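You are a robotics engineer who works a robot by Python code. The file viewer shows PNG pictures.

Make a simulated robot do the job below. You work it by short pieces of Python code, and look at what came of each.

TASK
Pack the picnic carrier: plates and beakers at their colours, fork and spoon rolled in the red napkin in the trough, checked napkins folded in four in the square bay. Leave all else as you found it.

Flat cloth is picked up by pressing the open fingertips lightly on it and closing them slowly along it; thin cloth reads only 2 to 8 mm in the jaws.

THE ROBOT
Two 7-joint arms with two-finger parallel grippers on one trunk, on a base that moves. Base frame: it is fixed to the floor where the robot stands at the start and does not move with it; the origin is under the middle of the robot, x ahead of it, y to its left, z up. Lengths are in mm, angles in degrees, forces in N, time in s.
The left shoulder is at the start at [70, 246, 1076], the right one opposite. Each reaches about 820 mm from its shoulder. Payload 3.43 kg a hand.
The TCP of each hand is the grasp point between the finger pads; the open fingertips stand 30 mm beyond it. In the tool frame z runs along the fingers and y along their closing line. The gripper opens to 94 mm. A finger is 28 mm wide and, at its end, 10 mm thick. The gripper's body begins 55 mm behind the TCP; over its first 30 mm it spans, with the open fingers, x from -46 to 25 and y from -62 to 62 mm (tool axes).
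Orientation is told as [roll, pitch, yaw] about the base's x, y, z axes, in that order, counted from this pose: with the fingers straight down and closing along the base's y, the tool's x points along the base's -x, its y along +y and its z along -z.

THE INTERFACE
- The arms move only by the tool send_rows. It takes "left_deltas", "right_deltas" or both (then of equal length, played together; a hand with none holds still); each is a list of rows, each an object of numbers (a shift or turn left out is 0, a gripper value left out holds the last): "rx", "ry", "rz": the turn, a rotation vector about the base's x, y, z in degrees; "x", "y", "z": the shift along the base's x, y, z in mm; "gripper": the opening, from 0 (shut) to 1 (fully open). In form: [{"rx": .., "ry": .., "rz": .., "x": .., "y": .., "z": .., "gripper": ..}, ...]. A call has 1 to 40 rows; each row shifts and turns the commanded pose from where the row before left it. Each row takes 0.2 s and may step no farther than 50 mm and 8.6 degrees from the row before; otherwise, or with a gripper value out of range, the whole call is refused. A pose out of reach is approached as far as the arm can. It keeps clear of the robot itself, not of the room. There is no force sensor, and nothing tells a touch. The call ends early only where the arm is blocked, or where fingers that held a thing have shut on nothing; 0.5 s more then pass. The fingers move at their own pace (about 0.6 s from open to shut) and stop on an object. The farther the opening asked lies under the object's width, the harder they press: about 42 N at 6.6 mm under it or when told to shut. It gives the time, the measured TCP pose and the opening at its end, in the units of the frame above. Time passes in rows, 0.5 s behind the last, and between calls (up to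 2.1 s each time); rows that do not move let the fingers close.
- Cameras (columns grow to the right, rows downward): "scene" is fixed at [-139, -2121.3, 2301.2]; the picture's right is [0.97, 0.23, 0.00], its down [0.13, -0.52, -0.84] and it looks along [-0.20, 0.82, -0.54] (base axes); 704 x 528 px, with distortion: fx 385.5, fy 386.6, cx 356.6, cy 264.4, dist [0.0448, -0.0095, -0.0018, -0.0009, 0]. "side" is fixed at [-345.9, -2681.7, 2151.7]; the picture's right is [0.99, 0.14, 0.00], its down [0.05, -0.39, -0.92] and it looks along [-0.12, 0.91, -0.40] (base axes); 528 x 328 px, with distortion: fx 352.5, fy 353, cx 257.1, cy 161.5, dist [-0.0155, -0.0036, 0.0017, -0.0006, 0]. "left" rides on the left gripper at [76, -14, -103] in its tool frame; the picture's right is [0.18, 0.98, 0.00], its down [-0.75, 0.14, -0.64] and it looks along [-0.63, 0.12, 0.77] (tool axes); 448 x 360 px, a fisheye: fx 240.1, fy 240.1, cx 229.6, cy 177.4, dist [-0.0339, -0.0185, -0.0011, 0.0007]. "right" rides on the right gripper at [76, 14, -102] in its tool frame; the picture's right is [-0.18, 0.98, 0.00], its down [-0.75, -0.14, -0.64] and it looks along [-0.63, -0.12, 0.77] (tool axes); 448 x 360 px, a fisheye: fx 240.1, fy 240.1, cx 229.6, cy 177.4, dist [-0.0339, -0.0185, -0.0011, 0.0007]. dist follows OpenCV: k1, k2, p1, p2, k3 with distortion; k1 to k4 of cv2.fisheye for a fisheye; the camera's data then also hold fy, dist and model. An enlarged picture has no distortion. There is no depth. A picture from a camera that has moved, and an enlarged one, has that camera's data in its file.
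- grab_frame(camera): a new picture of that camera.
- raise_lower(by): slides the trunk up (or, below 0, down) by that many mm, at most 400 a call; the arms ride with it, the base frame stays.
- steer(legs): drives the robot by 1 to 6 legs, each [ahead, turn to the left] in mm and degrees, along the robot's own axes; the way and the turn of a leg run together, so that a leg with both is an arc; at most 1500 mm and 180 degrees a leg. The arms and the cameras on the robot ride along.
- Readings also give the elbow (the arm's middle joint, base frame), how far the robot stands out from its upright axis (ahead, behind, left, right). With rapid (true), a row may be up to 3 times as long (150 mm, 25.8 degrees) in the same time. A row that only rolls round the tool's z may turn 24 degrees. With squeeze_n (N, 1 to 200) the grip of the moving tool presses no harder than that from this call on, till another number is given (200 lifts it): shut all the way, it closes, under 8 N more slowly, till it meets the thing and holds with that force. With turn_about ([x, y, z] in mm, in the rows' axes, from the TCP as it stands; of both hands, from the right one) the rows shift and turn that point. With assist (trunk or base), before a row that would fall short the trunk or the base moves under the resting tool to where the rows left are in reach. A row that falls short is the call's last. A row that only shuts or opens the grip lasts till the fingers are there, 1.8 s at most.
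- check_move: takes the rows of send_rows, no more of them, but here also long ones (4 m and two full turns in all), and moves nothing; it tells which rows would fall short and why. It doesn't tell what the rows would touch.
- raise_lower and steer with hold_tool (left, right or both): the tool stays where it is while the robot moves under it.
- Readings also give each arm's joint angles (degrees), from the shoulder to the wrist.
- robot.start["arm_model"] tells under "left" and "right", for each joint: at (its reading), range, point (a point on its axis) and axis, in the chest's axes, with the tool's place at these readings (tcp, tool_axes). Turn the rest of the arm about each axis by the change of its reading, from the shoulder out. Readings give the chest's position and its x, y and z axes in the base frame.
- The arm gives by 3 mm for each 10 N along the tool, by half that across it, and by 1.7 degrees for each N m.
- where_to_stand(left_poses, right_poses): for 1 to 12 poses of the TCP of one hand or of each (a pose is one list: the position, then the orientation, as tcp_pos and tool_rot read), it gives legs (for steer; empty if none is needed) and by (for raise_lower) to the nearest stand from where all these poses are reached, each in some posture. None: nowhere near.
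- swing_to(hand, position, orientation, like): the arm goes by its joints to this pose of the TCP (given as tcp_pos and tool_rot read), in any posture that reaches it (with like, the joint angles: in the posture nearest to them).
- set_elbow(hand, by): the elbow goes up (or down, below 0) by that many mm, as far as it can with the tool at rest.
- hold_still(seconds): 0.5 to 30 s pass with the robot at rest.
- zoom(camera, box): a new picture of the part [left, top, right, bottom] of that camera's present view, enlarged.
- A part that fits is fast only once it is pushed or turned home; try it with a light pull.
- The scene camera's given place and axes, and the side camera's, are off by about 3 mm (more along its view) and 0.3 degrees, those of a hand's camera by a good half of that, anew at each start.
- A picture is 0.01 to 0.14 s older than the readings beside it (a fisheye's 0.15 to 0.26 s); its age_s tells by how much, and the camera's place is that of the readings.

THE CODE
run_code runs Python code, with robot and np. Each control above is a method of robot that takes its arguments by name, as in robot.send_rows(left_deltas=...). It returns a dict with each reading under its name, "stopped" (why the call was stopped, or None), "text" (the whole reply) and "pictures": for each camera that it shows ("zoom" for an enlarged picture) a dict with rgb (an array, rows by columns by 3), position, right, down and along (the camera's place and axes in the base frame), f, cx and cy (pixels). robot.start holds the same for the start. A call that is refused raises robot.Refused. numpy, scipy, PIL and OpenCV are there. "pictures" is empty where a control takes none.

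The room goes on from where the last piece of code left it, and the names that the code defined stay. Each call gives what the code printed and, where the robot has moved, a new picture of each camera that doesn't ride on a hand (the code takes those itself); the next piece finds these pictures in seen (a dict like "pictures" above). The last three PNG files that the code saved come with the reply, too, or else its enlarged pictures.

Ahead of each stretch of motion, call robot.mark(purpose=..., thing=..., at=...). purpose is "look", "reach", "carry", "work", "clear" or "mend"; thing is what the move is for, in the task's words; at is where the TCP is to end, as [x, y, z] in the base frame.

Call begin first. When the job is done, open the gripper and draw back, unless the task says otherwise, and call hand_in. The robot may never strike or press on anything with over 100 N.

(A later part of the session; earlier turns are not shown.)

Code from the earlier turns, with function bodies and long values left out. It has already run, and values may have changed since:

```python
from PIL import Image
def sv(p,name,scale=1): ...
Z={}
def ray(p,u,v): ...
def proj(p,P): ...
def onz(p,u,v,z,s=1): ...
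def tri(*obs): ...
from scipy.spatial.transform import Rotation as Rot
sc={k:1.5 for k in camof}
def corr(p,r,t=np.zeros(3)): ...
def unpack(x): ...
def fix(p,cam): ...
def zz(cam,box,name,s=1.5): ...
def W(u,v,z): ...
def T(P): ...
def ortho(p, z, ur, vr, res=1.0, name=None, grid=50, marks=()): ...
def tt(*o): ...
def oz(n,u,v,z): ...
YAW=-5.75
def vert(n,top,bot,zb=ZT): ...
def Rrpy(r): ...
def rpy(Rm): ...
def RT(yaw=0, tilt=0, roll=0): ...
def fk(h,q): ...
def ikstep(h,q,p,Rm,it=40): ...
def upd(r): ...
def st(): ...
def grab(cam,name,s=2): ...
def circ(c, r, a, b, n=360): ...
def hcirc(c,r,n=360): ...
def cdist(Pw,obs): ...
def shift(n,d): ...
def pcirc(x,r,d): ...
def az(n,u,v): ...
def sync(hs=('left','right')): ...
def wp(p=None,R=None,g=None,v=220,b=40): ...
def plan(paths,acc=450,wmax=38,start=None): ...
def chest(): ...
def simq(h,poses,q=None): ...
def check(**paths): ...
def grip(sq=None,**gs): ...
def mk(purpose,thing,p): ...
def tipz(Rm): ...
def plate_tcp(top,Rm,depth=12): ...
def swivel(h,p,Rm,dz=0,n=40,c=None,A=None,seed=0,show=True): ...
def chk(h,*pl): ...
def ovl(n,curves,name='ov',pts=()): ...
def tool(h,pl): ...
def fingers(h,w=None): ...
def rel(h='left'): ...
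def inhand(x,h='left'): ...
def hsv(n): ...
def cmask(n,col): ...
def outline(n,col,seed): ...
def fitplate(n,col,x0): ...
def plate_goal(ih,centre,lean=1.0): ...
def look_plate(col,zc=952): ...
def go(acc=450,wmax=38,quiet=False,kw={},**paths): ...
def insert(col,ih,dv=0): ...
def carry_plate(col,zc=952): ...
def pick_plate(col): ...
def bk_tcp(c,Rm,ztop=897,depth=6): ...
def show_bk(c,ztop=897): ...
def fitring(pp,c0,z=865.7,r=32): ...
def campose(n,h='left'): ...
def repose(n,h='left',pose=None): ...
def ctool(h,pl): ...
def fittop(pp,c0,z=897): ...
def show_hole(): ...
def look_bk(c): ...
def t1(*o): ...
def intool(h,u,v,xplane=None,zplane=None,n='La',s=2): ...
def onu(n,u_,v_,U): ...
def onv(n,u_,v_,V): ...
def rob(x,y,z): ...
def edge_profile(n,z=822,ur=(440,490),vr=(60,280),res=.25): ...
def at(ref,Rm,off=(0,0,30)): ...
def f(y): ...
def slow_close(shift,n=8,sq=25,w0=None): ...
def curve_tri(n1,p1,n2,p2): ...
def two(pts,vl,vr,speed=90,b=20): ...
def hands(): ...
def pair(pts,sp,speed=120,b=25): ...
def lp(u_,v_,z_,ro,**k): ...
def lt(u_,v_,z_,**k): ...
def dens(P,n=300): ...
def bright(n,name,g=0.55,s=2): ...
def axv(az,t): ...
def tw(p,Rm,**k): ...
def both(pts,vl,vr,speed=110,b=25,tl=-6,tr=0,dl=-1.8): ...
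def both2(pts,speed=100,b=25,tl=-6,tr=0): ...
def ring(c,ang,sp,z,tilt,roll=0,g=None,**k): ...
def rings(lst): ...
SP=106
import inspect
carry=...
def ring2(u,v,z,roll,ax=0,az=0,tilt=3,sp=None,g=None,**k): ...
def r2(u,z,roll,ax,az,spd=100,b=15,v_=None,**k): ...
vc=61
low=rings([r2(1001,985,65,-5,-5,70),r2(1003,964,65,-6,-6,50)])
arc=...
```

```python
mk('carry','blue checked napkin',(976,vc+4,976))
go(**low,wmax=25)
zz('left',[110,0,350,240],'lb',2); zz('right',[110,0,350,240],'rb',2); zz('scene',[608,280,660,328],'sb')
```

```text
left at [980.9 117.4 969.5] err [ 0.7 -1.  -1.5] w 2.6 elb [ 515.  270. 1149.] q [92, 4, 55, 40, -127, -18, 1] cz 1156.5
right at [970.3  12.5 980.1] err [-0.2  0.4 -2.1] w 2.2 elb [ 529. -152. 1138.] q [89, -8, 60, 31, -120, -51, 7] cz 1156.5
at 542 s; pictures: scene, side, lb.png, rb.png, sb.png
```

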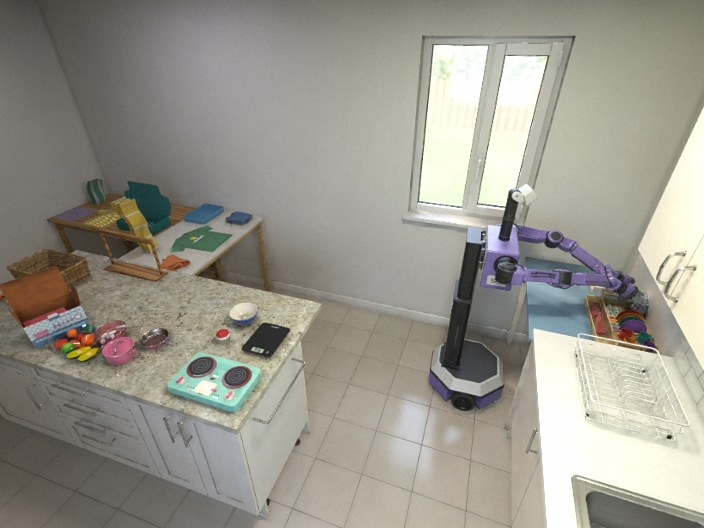

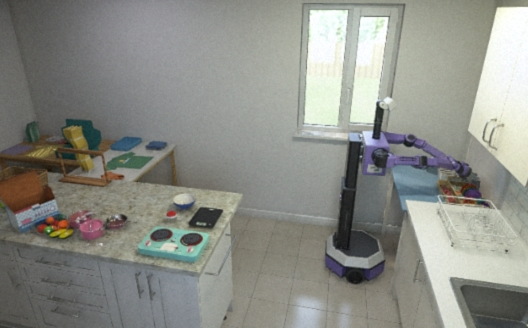

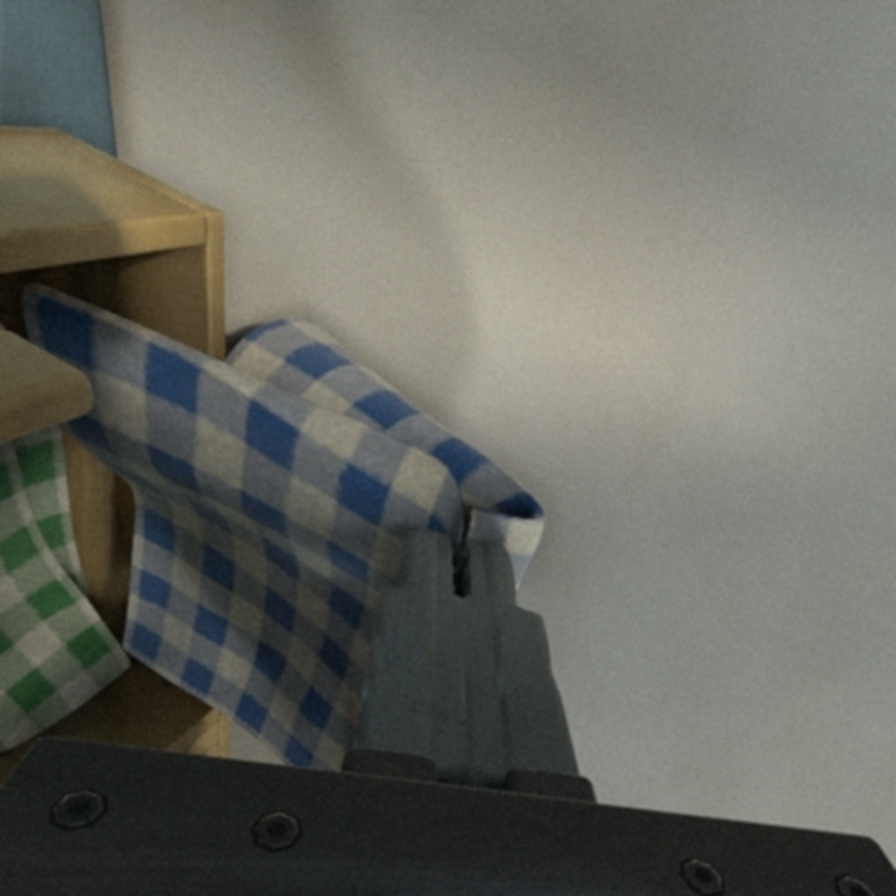

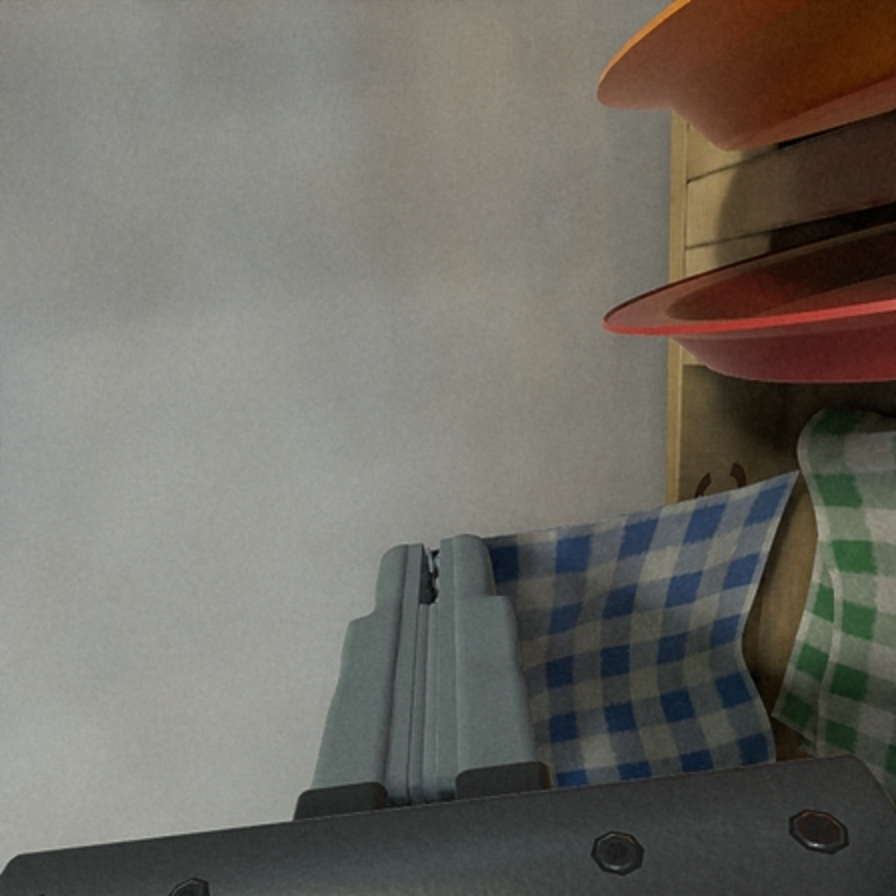

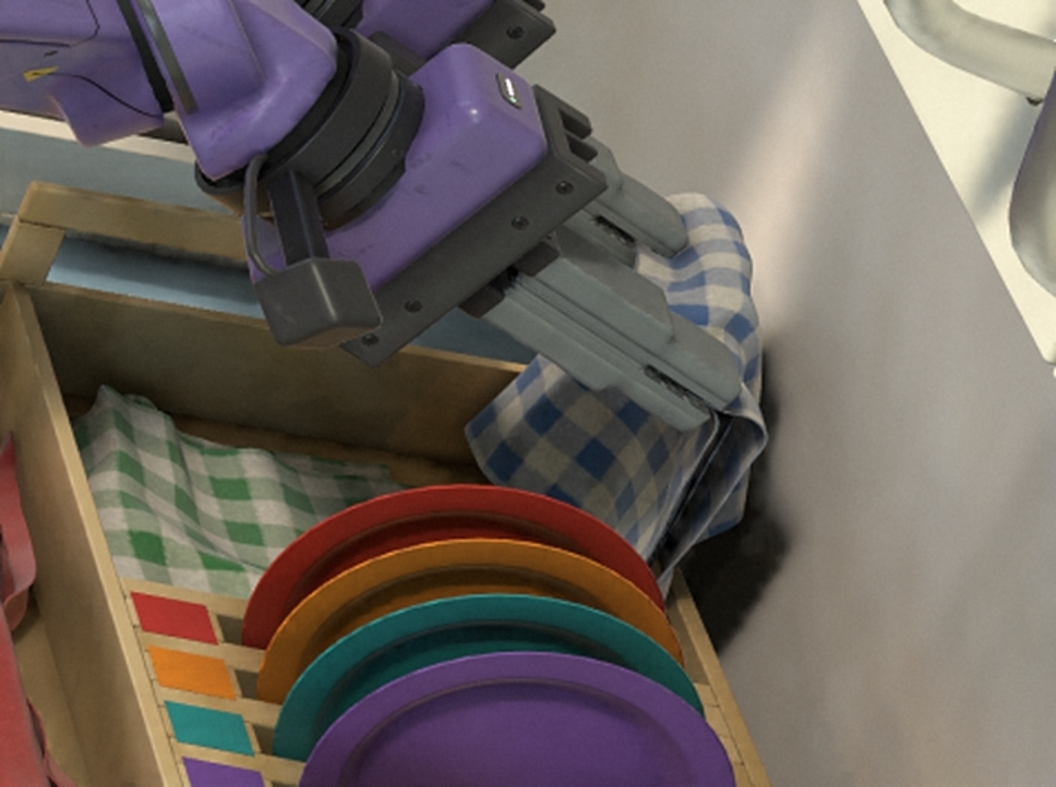

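```python
print('near open',tt(('lb',125,647),('rb',798,470)))
print('near tube',tt(('lb',28,287),('sb',466,428)))
print('near mid',tt(('lb',136,490),('rb',742,640)))
print('green far right',tt(('lb',128,663),('rb',803,425)))
print('far open',onv('sb',665,595,10),onv('sb',665,595,25))
print('far tube', onu('lb',228,355,1030),onu('lb',228,355,1045), onu('lb',290,320,1045))
```

```text
near open (array([1003.,   13.,  842.]), [0.0, 0.0])
near tube (array([988., 146., 852.]), [0.5, 0.5])
near mid (array([1016.,   80.,  844.]), [0.2, 0.2])
green far right (array([1004.,    0.,  840.]), [0.2, 0.2])
far open [1009.1   10.   886.4] [1015.7   25.   876.4]
far tube [1030.   130.1  869.5] [1045.   121.5  856.7] [1045.   140.   878.1]
at 542 s; pictures: none, as the robot has not moved
```

```python
arc=rings([r2(1007,956,65,-7,-10,50,b=3),r2(985,949,59,-6,-9,110),r2(960,938,52,-4,-8,130),r2(936,919,45,-2.5,-6,130),r2(911,893,38,-1,-5,110),r2(889,872,33,0,-4,80)])
check(**arc)
mk('carry','blue checked napkin',(873,vc,897))
go(**arc,wmax=30)
zz('left',[140,60,330,240],'lb',2); zz('right',[130,60,320,240],'rb',2); zz('scene',[605,285,655,330],'sb')
```

```text
left rows 9 qmin [  91.    2.   47.   36. -120.  -43.  -29.] qmax [101.   9.  53.  60. -73. -10.  -6.] err 0.1 elbow v 262.0 295.0 z 1146.0
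right rows 9 qmin [  85.  -15.   61.   19. -119.  -66.   -2.] qmax [ 92.   8.  71.  57. -93. -52.   7.] err 0.1 elbow v -229.0 -120.0 z 1120.0
every row is in reach
left at [876.1 115.7 895.3] err [ 1.1 -0.8 -1.8] w 2.6 elb [ 511.  296. 1184.] q [99, 9, 52, 59, -75, -44, -29] cz 1156.7
right at [868.7   8.6 895.6] err [-0.2  0.6 -1.5] w 2.2 elb [ 542. -228. 1143.] q [89, 7, 71, 57, -94, -65, -2] cz 1156.7
at 544 s; pictures: scene, side, lb.png, rb.png, sb.png
```

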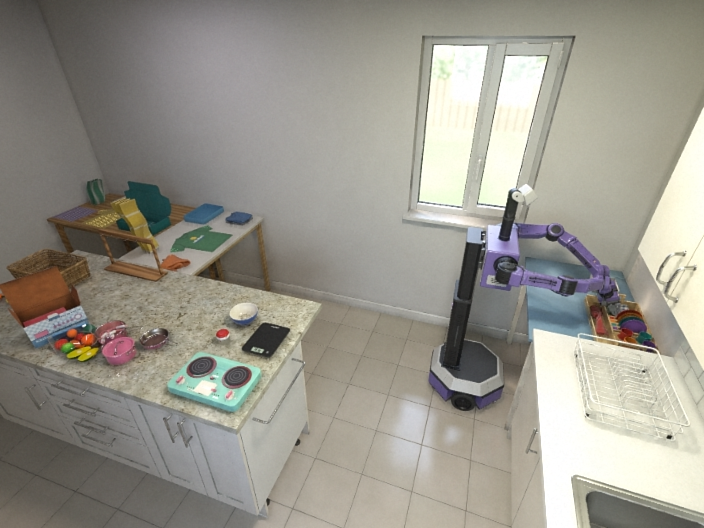

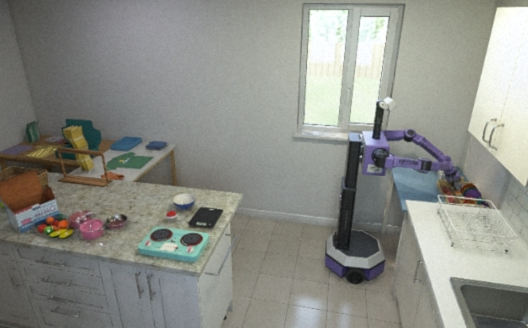

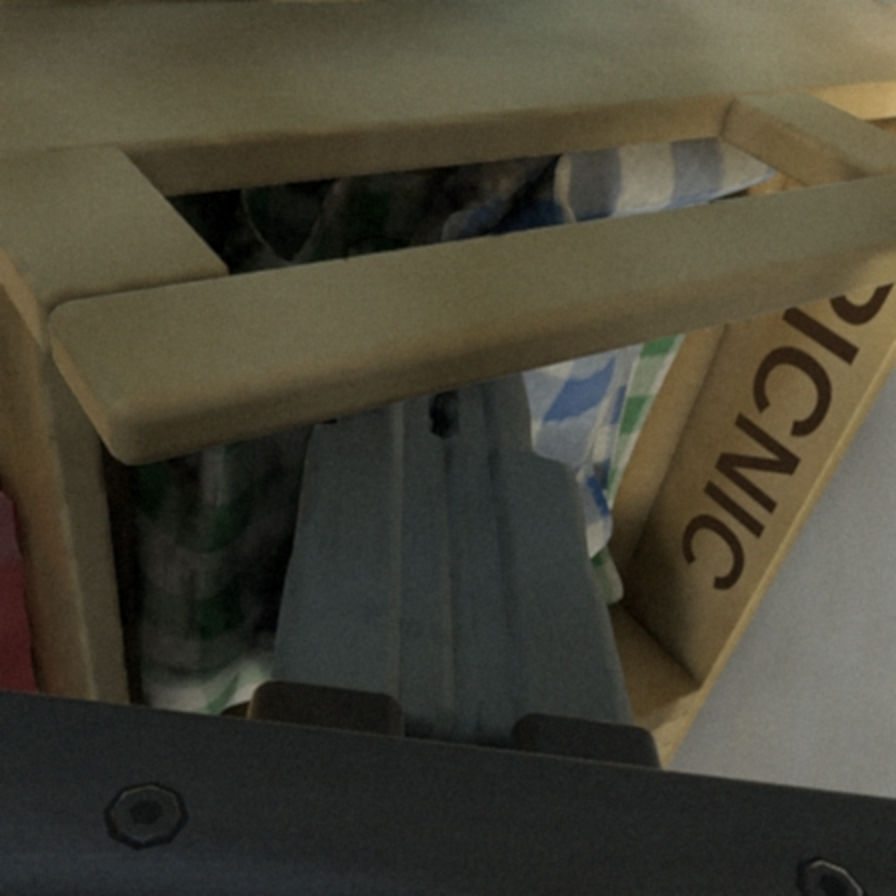

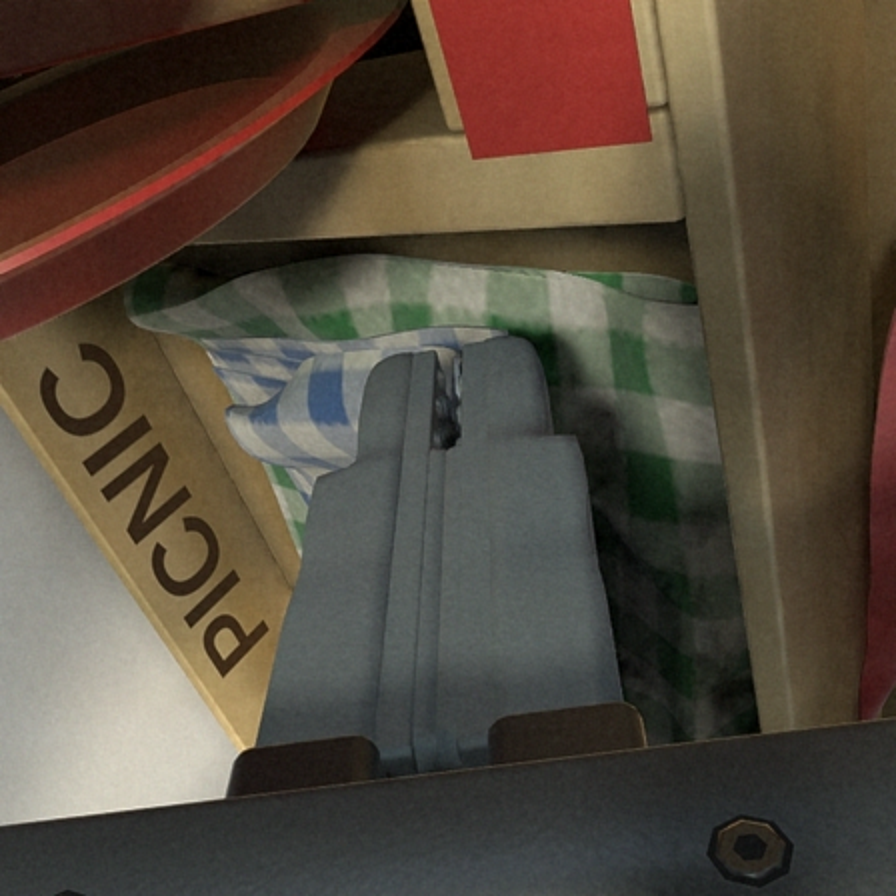

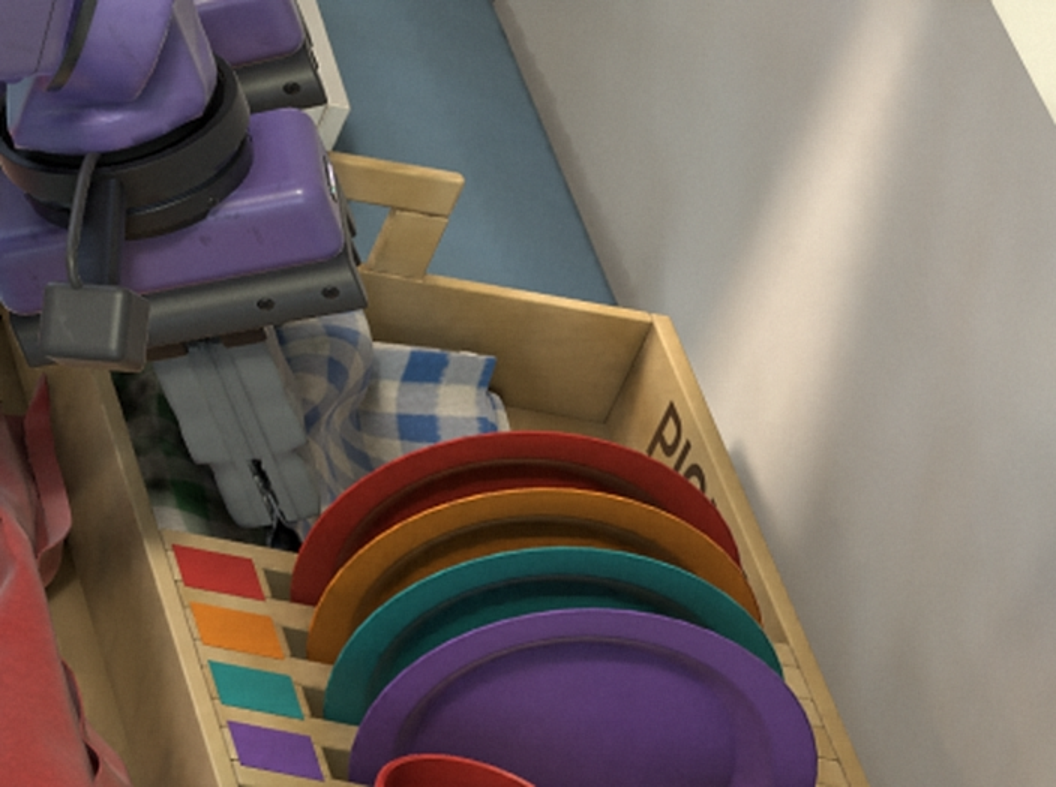

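```python
zz('left',[230,70,320,190],'l2',2); zz('right',[160,110,240,190],'r2',2); zz('scene',[615,298,637,320],'s2')
```

```text
at 544 s; pictures: l2.png, r2.png, s2.png
```

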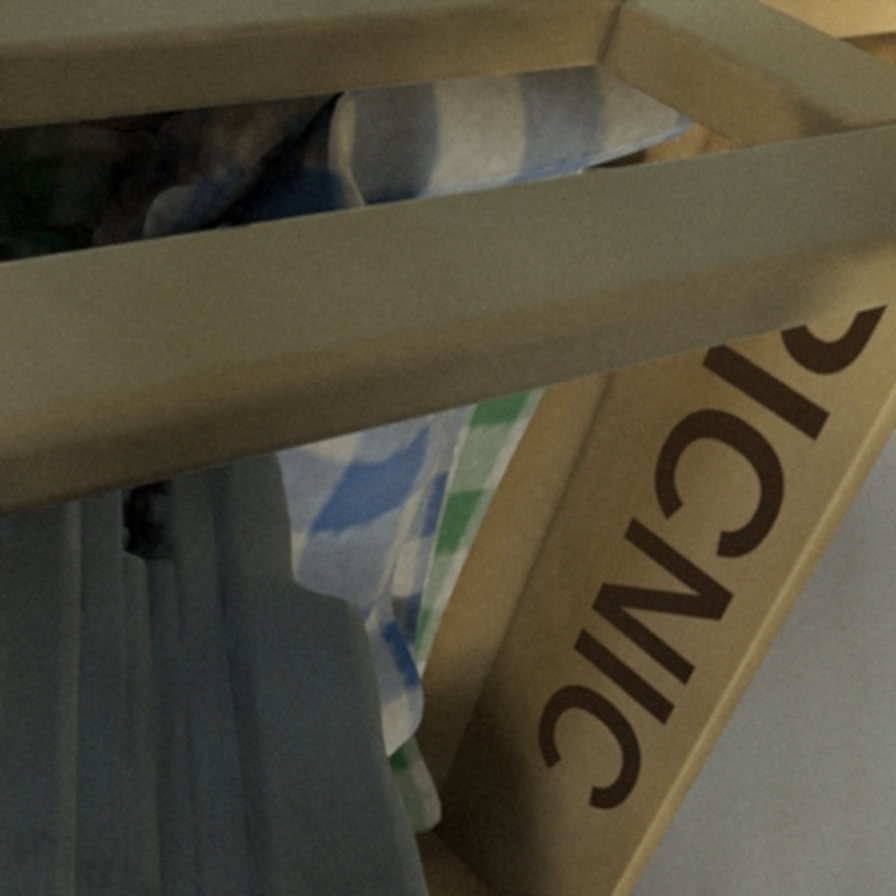

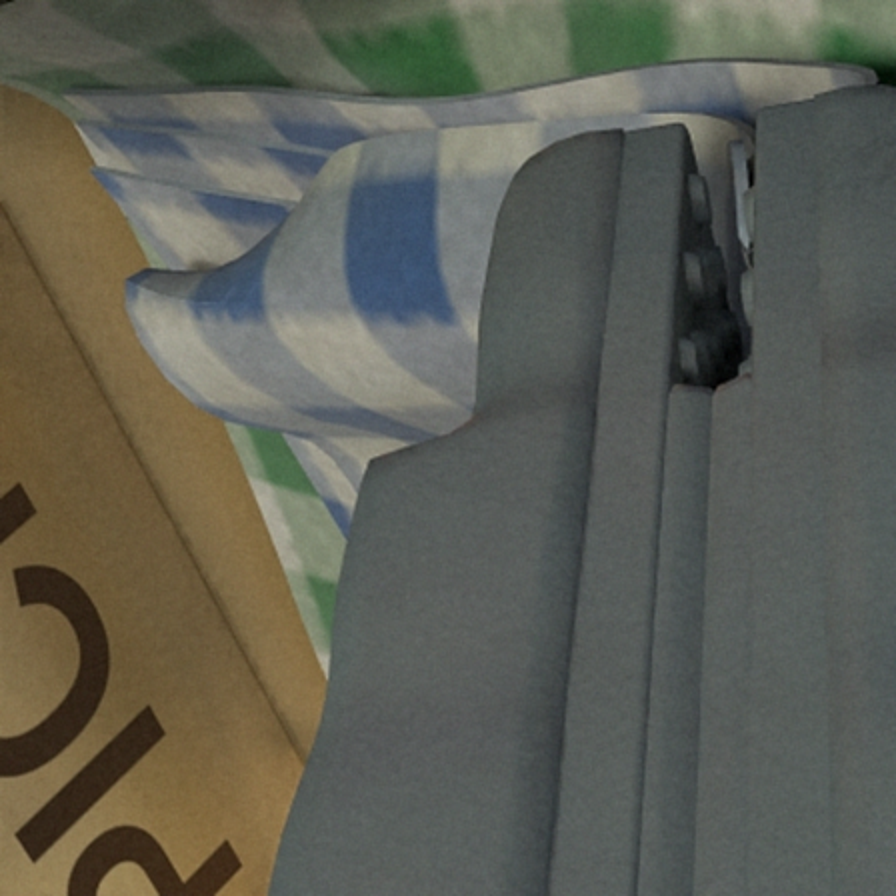

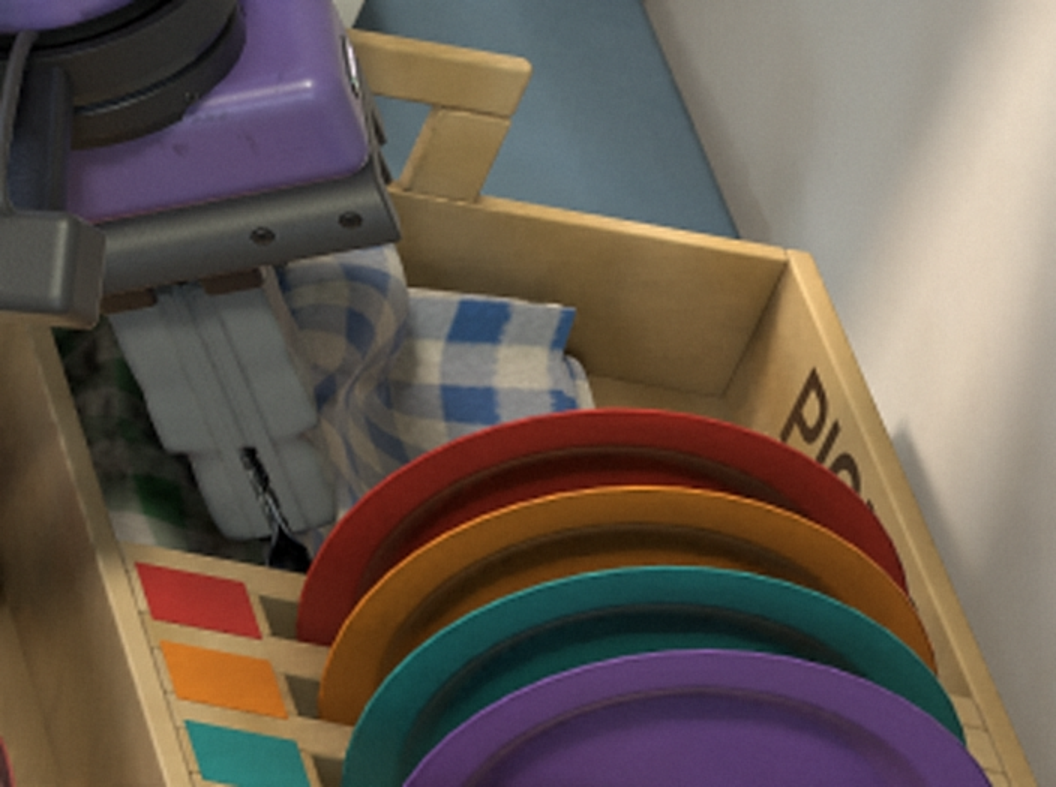

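```python
sc['l2']=2; sc['r2']=2; sc['s2']=1.5
for p in [(70,95),(80,125),(95,170),(130,280)]:
    print(p,[oz('r2',*p,z) for z in (840,848,860,875)])
print('edge mid', [oz('r2',340,530,z) for z in (842,850)], 'green edge',oz('r2',228,430,838),oz('r2',328,680,838))
print('near bottom edge', [oz('r2',875,75,z) for z in (850,858)])
print('tube top corner',tt(('l2',695,125),('s2',575,307)))
print('tube low corner',[oz('s2',578,362,z) for z in (840,848)])
print('top open', tt(('l2',388,755),('r2',135,275)), tt(('l2',420,700),('r2',165,375)))
print('hump',tt(('l2',345,95),('s2',395,250)), tt(('l2',340,140),('s2',385,250)))
print('left edge',[oz('l2',470,410,z) for z in (842,850)],[oz('l2',420,640,z) for z in (842,850)])
```

```text
(70, 95) [array([987.8,  14.8, 840. ]), array([975.9,   9.8, 848. ]), array([958.2,   2.4, 860. ]), array([935.9,  -7. , 875. ])]
(80, 125) [array([988.5,  17.9, 840. ]), array([976.6,  12.7, 848. ]), array([958.8,   5. , 860. ]), array([936.4,  -4.7, 875. ])]
(95, 170) [array([989.6,  22.6, 840. ]), array([977.7,  17.2, 848. ]), array([959.7,   9. , 860. ]), array([937.2,  -1.3, 875. ])]
(130, 280) [array([992.7,  34.9, 840. ]), array([980.6,  28.6, 848. ]), array([962.3,  19.3, 860. ]), array([939.5,   7.6, 875. ])]
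edge mid [array([976.5,  61.1, 842. ]), array([965.2,  53.2, 850. ])] green edge [992.2  53.9 838. ] [996.7  88.5 838. ]
near bottom edge [array([890.4,   4.3, 850. ]), array([884.1,  -0.4, 858. ])]
tube top corner (array([976., 143., 857.]), [0.3, 0.3])
tube low corner [array([981.5, 143.4, 840. ]), array([976.5, 131. , 848. ])]
top open (array([983.,  30., 844.]), [1.2, 1.2]) (array([986.,  42., 844.]), [1.3, 1.3])
hump (array([931., 148., 855.]), [6.1, 6.1]) (array([929., 145., 858.]), [5.2, 5.2])
left edge [array([973.4,  97.9, 842. ]), array([963.4, 104.5, 850. ])] [array([981.,  55., 842.]), array([970.5,  64.3, 850. ])]
at 544 s; pictures: none, as the robot has not moved
```

```python
rel=rings([r2(891,874,33,0,-4,15,b=1,g=14,tilt=4),r2(875,899,33,0,-4,60,g=14,tilt=4),r2(848,950,30,0,-2,120,g=20,tilt=4,sp=110)])
check(**rel)
mk('clear','blue checked napkin',(833,vc,976))
go(**rel,wmax=30)
zz('left',[130,30,350,240],'lb',2); zz('right',[110,30,330,240],'rb',2); zz('scene',[605,295,641,325],'sb')
```

```text
left rows 8 qmin [ 99.  10.  52.  59. -75. -53. -29.] qmax [113.  16.  53.  76. -69. -44. -21.] err 0.1 elbow v 299.0 330.0 z 1185.0
right rows 8 qmin [ 89.   8.  72.  57. -93. -75.  -2.] qmax [ 98.  16.  75.  73. -84. -65.   2.] err 0.2 elbow v -270.0 -230.0 z 1144.0
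every row is in reach
left at [834.4 117.8 974. ] err [ 0.9 -0.6 -1.9] w 20.5 elb [ 491.  329. 1248.] q [112, 16, 53, 75, -69, -52, -21] cz 1157.0
right at [830.8   4.4 973.4] err [-0.2 -0.4 -2.5] w 20.2 elb [ 538. -271. 1185.] q [97, 16, 76, 73, -86, -76, 2] cz 1157.0
at 547 s; pictures: scene, side, lb.png, rb.png, sb.png
```

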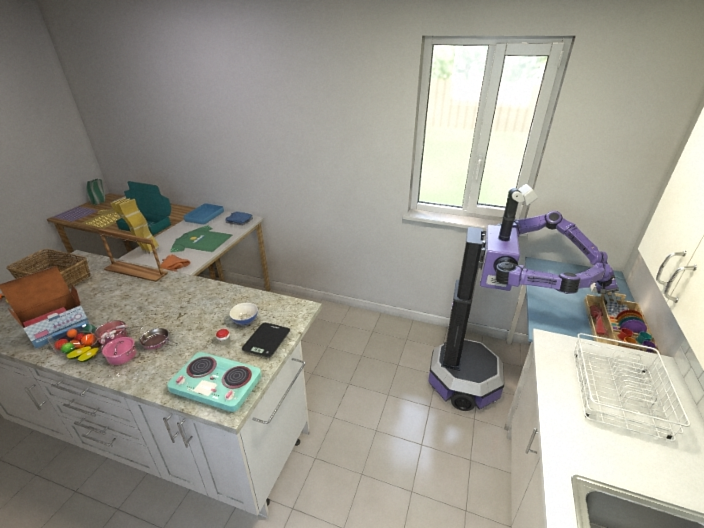

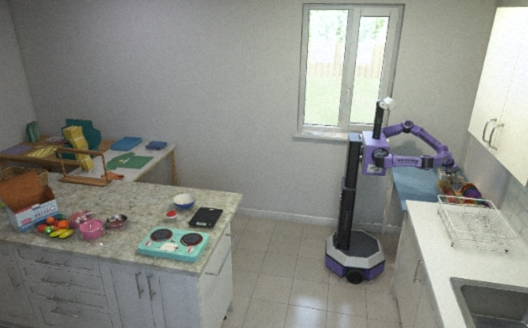

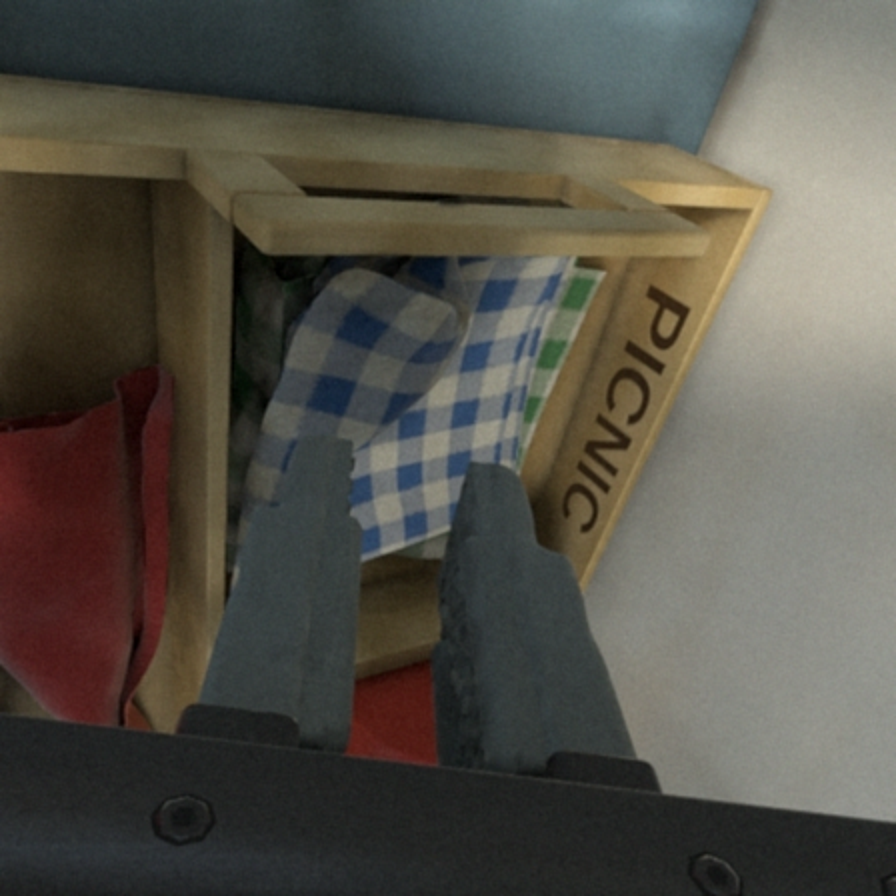

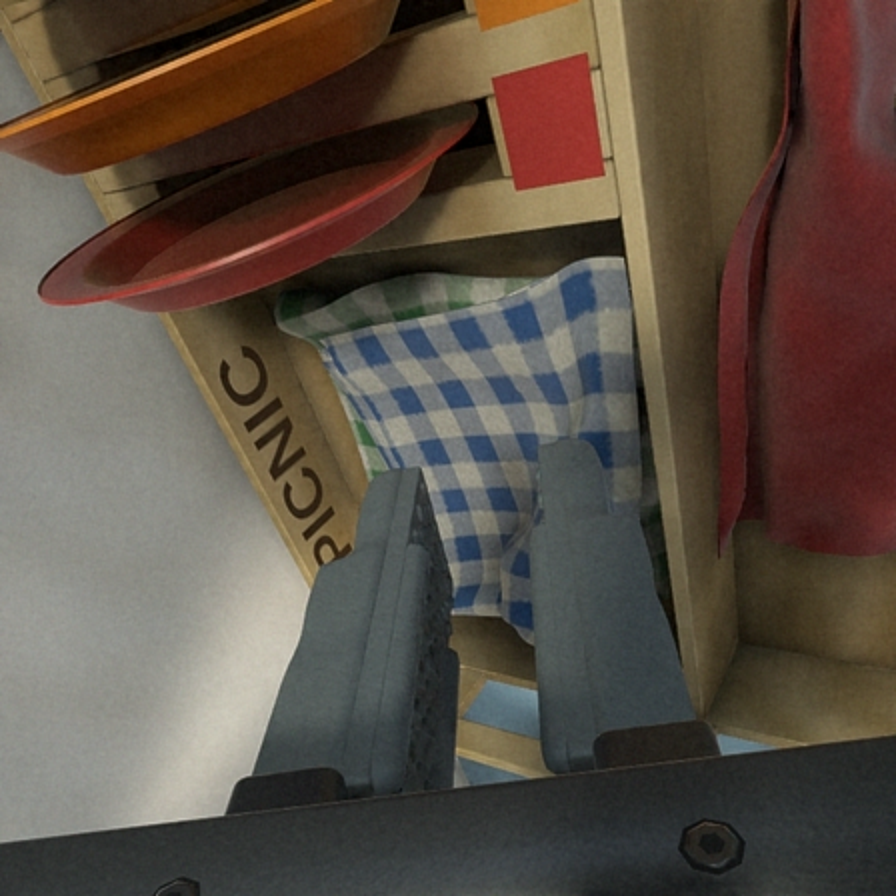

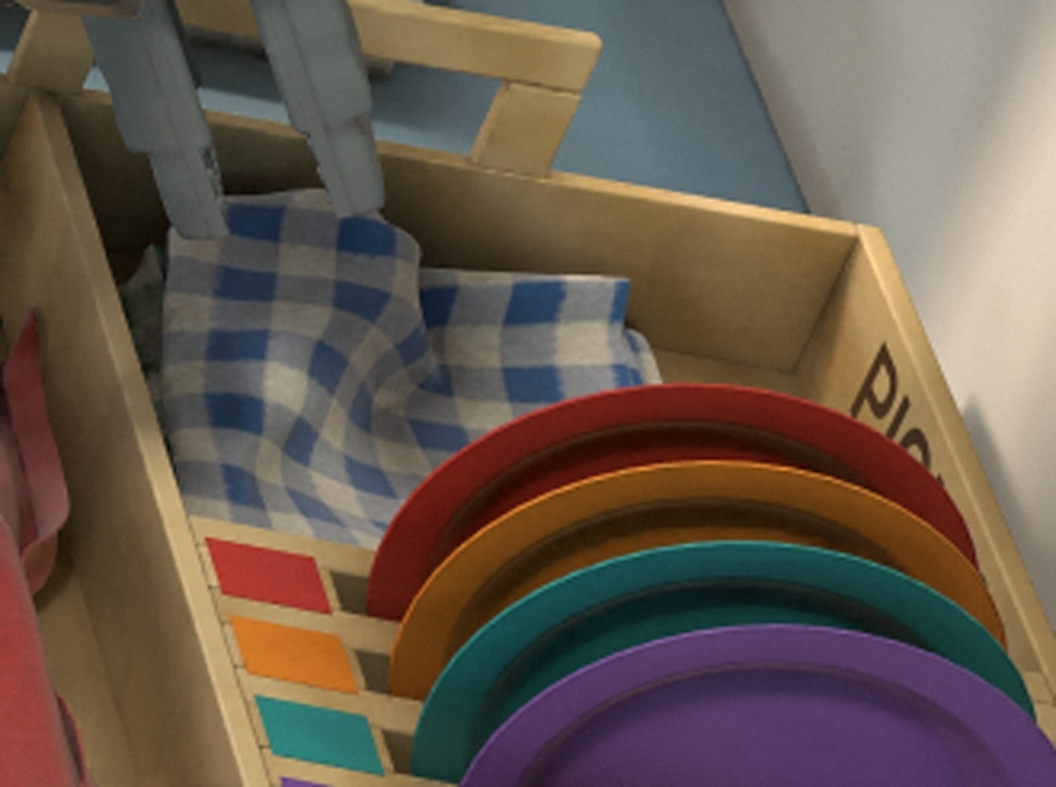

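```python
zz('left',[185,80,285,170],'l2',2); zz('scene',[607,298,632,318],'s2'); zz('side',[452,180,480,202],'d2')
bright('l2','l2b',0.6)
```

```text
at 547 s; pictures: s2.png, d2.png, l2b.png
```

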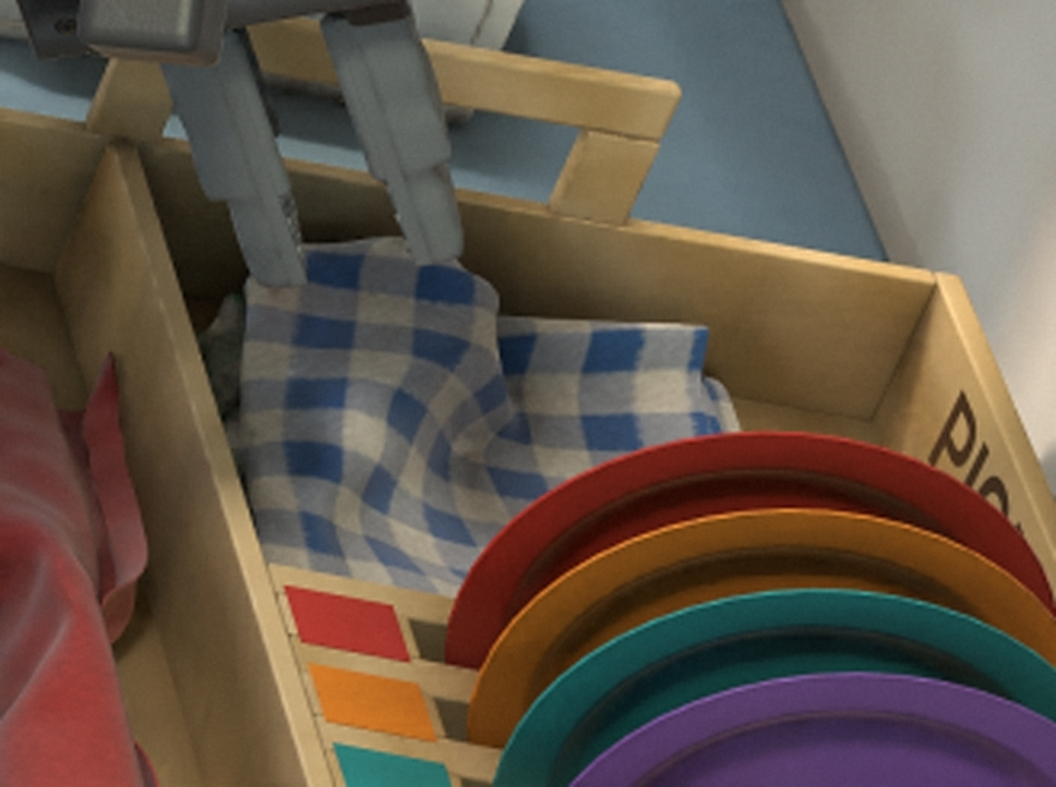

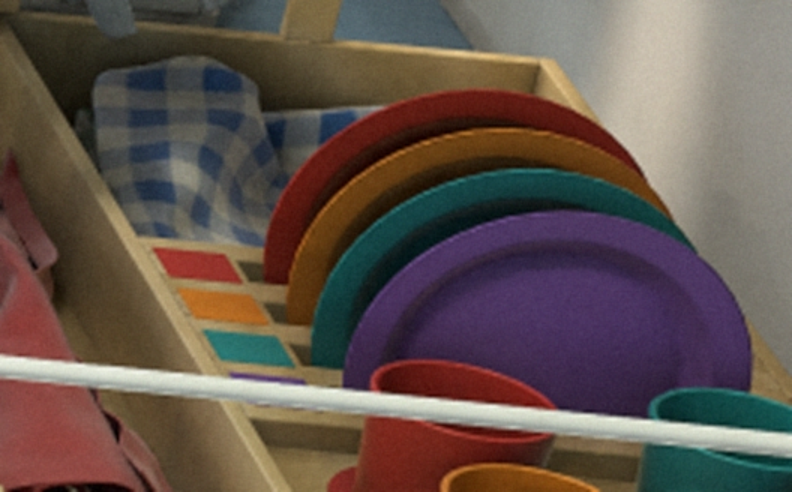

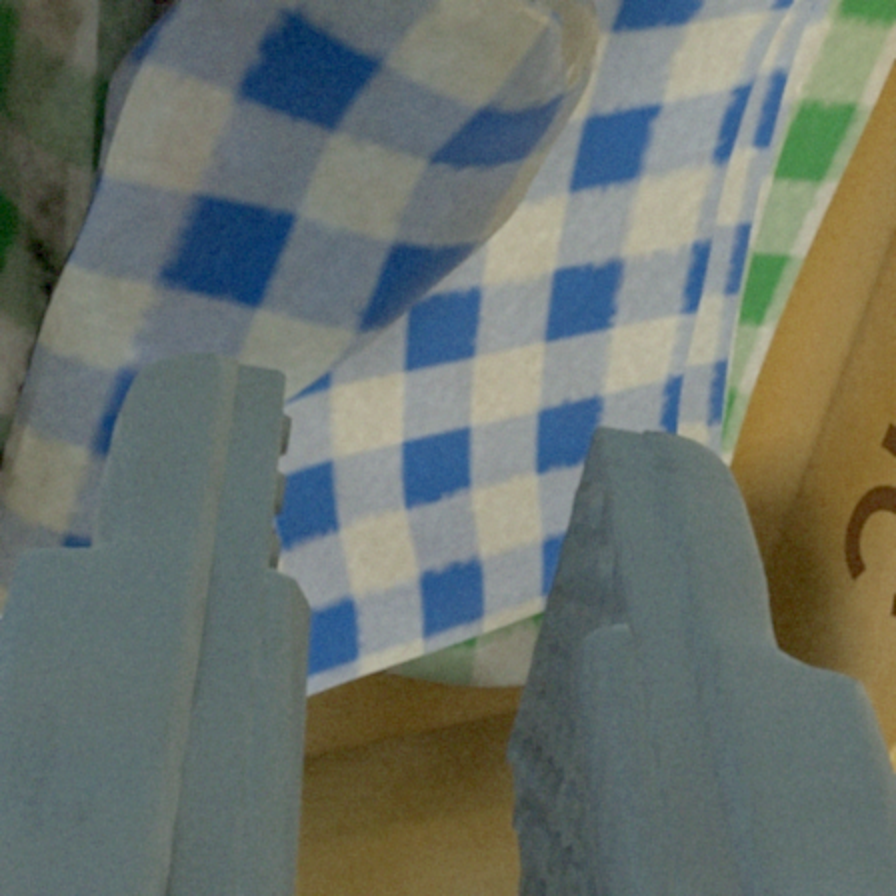

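```python
sc['d2']=1.5
for a,b in [((362,328),(335,268)),((440,350),(445,287)),((330,395),(325,334)),((397,405),(440,345)),((335,275),(262,275)),((462,320),(490,290)),((425,300),(400,240)),((500,293),(615,400)),((545,300),(697,398))]:
    print(a,tt(('lb',*a),('s2',*b)))
print('right fold corner',tt(('rb',625,260),('s2',275,565)),[oz('rb',625,260,z) for z in (850,860,870)])
for p in [(630,400),(640,510)]: print(p,[oz('rb',*p,z) for z in (855,865)])
Image.fromarray(np.hstack([ortho(Z['lb'],850,(820,1030),(-30,170),0.4),ortho(Z['rb'],850,(820,1030),(-30,170),0.4)])).save('o.png')
```

```text
(362, 328) (array([882., 120., 868.]), [0.3, 0.3])
(440, 350) (array([906., 115., 873.]), [1.7, 1.7])
(330, 395) (array([878.,  97., 863.]), [0.3, 0.3])
(397, 405) (array([901.,  95., 868.]), [0.4, 0.4])
(335, 275) (array([874., 131., 857.]), [3.4, 3.4])
(462, 320) (array([916., 122., 869.]), [0.0, 0.0])
(425, 300) (array([897., 130., 874.]), [0.7, 0.7])
(500, 293) (array([950., 119., 844.]), [1.0, 1.0])
(545, 300) (array([966., 119., 850.]), [1.0, 1.0])
right fold corner (array([847., -15., 869.]), [0.3, 0.3]) [array([856.5,  -8.6, 850. ]), array([851.9, -11.9, 860. ]), array([847.3, -15.2, 870. ])]
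(630, 400) [array([858.4,  29.5, 855. ]), array([853.6,  24.2, 865. ])]
(640, 510) [array([860.5,  69.7, 855. ]), array([855.5,  62.3, 865. ])]
at 547 s; pictures: o.png
```

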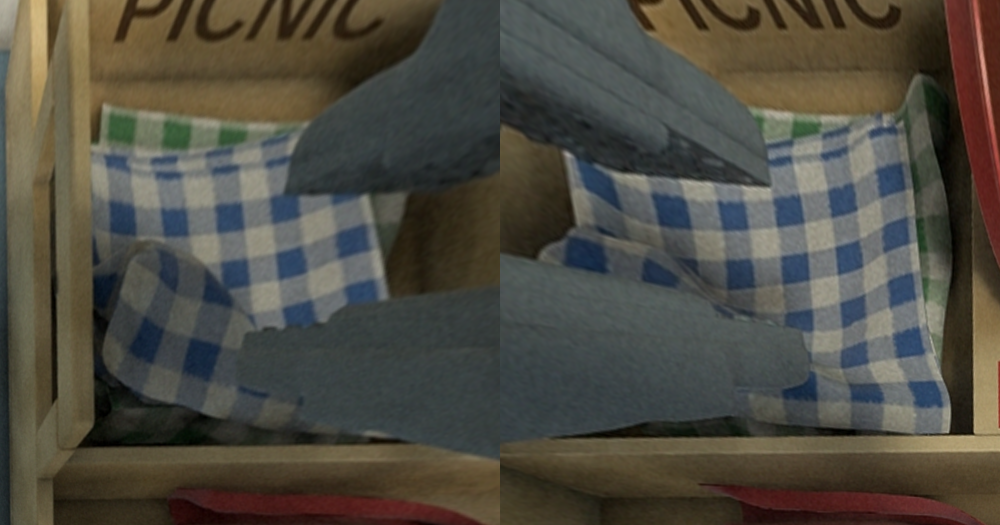

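```python
Rl=RT(-90,0,22)
Lp=[tw((900,113,912),Rl,g=0,v=110,b=15),tw((910,113,882),Rl,v=60,b=4),tw((897,117,855),Rl,v=35,b=3),tw((894,117,848),Rl,v=15,b=1)]
Rr=RT(90,4,-15)
Rp=[tw((790,-30,1000),RT(90,4,-25),v=160,b=30),tw((660,-90,1040),Rr,g=94,v=200)]
check(left=Lp,right=Rp)
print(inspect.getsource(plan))
```

```text
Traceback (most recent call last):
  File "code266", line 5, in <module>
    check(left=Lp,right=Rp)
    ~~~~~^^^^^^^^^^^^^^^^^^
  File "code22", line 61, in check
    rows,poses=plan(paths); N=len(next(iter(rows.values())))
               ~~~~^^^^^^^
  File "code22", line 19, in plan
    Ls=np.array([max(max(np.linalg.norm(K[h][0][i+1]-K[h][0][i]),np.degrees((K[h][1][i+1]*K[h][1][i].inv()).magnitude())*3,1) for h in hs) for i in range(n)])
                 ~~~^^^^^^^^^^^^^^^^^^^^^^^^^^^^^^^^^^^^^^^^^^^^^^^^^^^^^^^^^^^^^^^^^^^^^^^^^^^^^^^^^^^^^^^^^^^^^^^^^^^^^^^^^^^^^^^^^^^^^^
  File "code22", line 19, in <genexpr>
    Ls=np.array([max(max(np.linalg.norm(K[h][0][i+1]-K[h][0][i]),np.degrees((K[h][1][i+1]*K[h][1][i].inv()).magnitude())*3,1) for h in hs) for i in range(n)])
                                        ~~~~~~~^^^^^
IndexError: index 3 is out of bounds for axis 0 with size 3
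at 547 s; pictures: none, as the robot has not moved
```

```python
Lp=[tw((900,113,912),Rl,g=0,v=200,b=15),tw((910,113,882),Rl,v=60,b=4),tw((897,117,855),Rl,v=35,b=3),tw((894,117,848),Rl,v=15,b=1)]
pr=(690,-80,1030)
Rp=[tw(pr,Rr,g=94,v=200,b=15),tw(pr,Rr,v=60,b=4),tw(pr,Rr,v=35,b=3),tw(pr,Rr,v=15,b=1)]
check(left=Lp,right=Rp)
rows,poses=plan(dict(left=Lp,right=Rp))
for a,b,ra,rb in zip(poses['left'],poses['right'],rows['left'],rows['right']):
    print((T(a[0])+T(a[1]@[0,0,30])).round(),round(ra.get('gripper',-1),2),(T(b[0])+T(b[1]@[0,0,30])).round(),round(rb.get('gripper',-1),2))
```

```text
left rows 17 qmin [ 89.  -6.  53.  23. -68. -69. -45.] qmax [112.  16.  60.  74. -53. -53. -22.] err 0.2 elbow v 217.0 327.0 z 1139.0
right rows 17 qmin [ 98.  17.  77.  75. -84. -95.   2.] qmax [112.  42.  79. 108. -57. -77.   8.] err 0.1 elbow v -394.0 -278.0 z 1189.0
every row is in reach
[851. 116. 948.] 0.2 [839.   2. 953.] 0.25
[857. 115. 943.] 0.18 [819.  -9. 964.] 0.35
[867. 115. 936.] 0.13 [789. -25. 979.] 0.5
[878. 114. 928.] 0.09 [758. -43. 995.] 0.66
[888. 114. 921.] 0.05 [ 727.  -60. 1011.] 0.81
[896. 113. 915.] 0.01 [ 701.  -74. 1024.] 0.95
[901. 113. 907.] 0.0 [ 692.  -79. 1029.] 1.0
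[905. 113. 898.] -1 [ 690.  -80. 1030.] -1
[908. 113. 888.] -1 [ 690.  -80. 1030.] -1
[909. 113. 880.] -1 [ 690.  -80. 1030.] -1
[906. 114. 874.] -1 [ 690.  -80. 1030.] -1
[903. 115. 868.] -1 [ 690.  -80. 1030.] -1
[900. 116. 862.] -1 [ 690.  -80. 1030.] -1
[897. 117. 856.] -1 [ 690.  -80. 1030.] -1
[896. 117. 853.] -1 [ 690.  -80. 1030.] -1
[895. 117. 850.] -1 [ 690.  -80. 1030.] -1
[894. 117. 848.] -1 [ 690.  -80. 1030.] -1
at 547 s; pictures: scene, side
```

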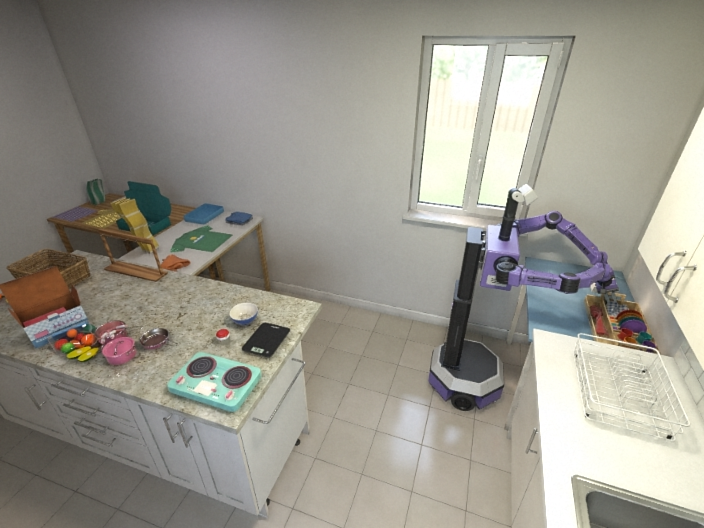

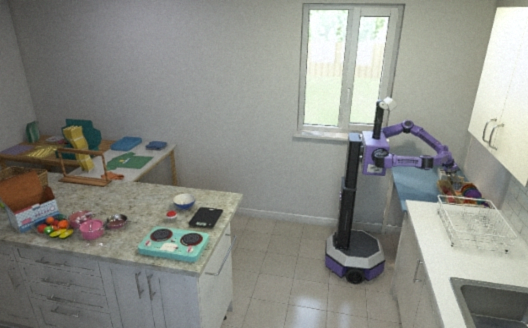

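```python
Rl=RT(-90,0,25)
Lp=[tw((900,113,912),Rl,g=0,v=200,b=15),tw((911,113,882),Rl,v=55,b=4),tw((897,117,855),Rl,v=35,b=3),tw((894,117,848),Rl,v=15,b=1)]
mk('work','blue checked napkin',(881,117,875))
go(left=Lp,right=Rp,wmax=30)
zz('left',[140,60,330,240],'lb',2); zz('scene',[605,295,641,325],'sb')
```

```text
left at [882.6 115.9 873.9] err [ 1.3 -1.1 -1.3] w 0.0 elb [ 514.  253. 1152.] q [93, 1, 53, 41, -60, -56, -36] cz 1156.6
right at [ 682.1  -81.9 1056.3] err [-0.1  0.2 -2.6] w 94.1 elb [ 480. -394. 1241.] q [112, 42, 78, 108, -57, -95, 8] cz 1156.6
at 550 s; pictures: scene, side, lb.png, sb.png
```

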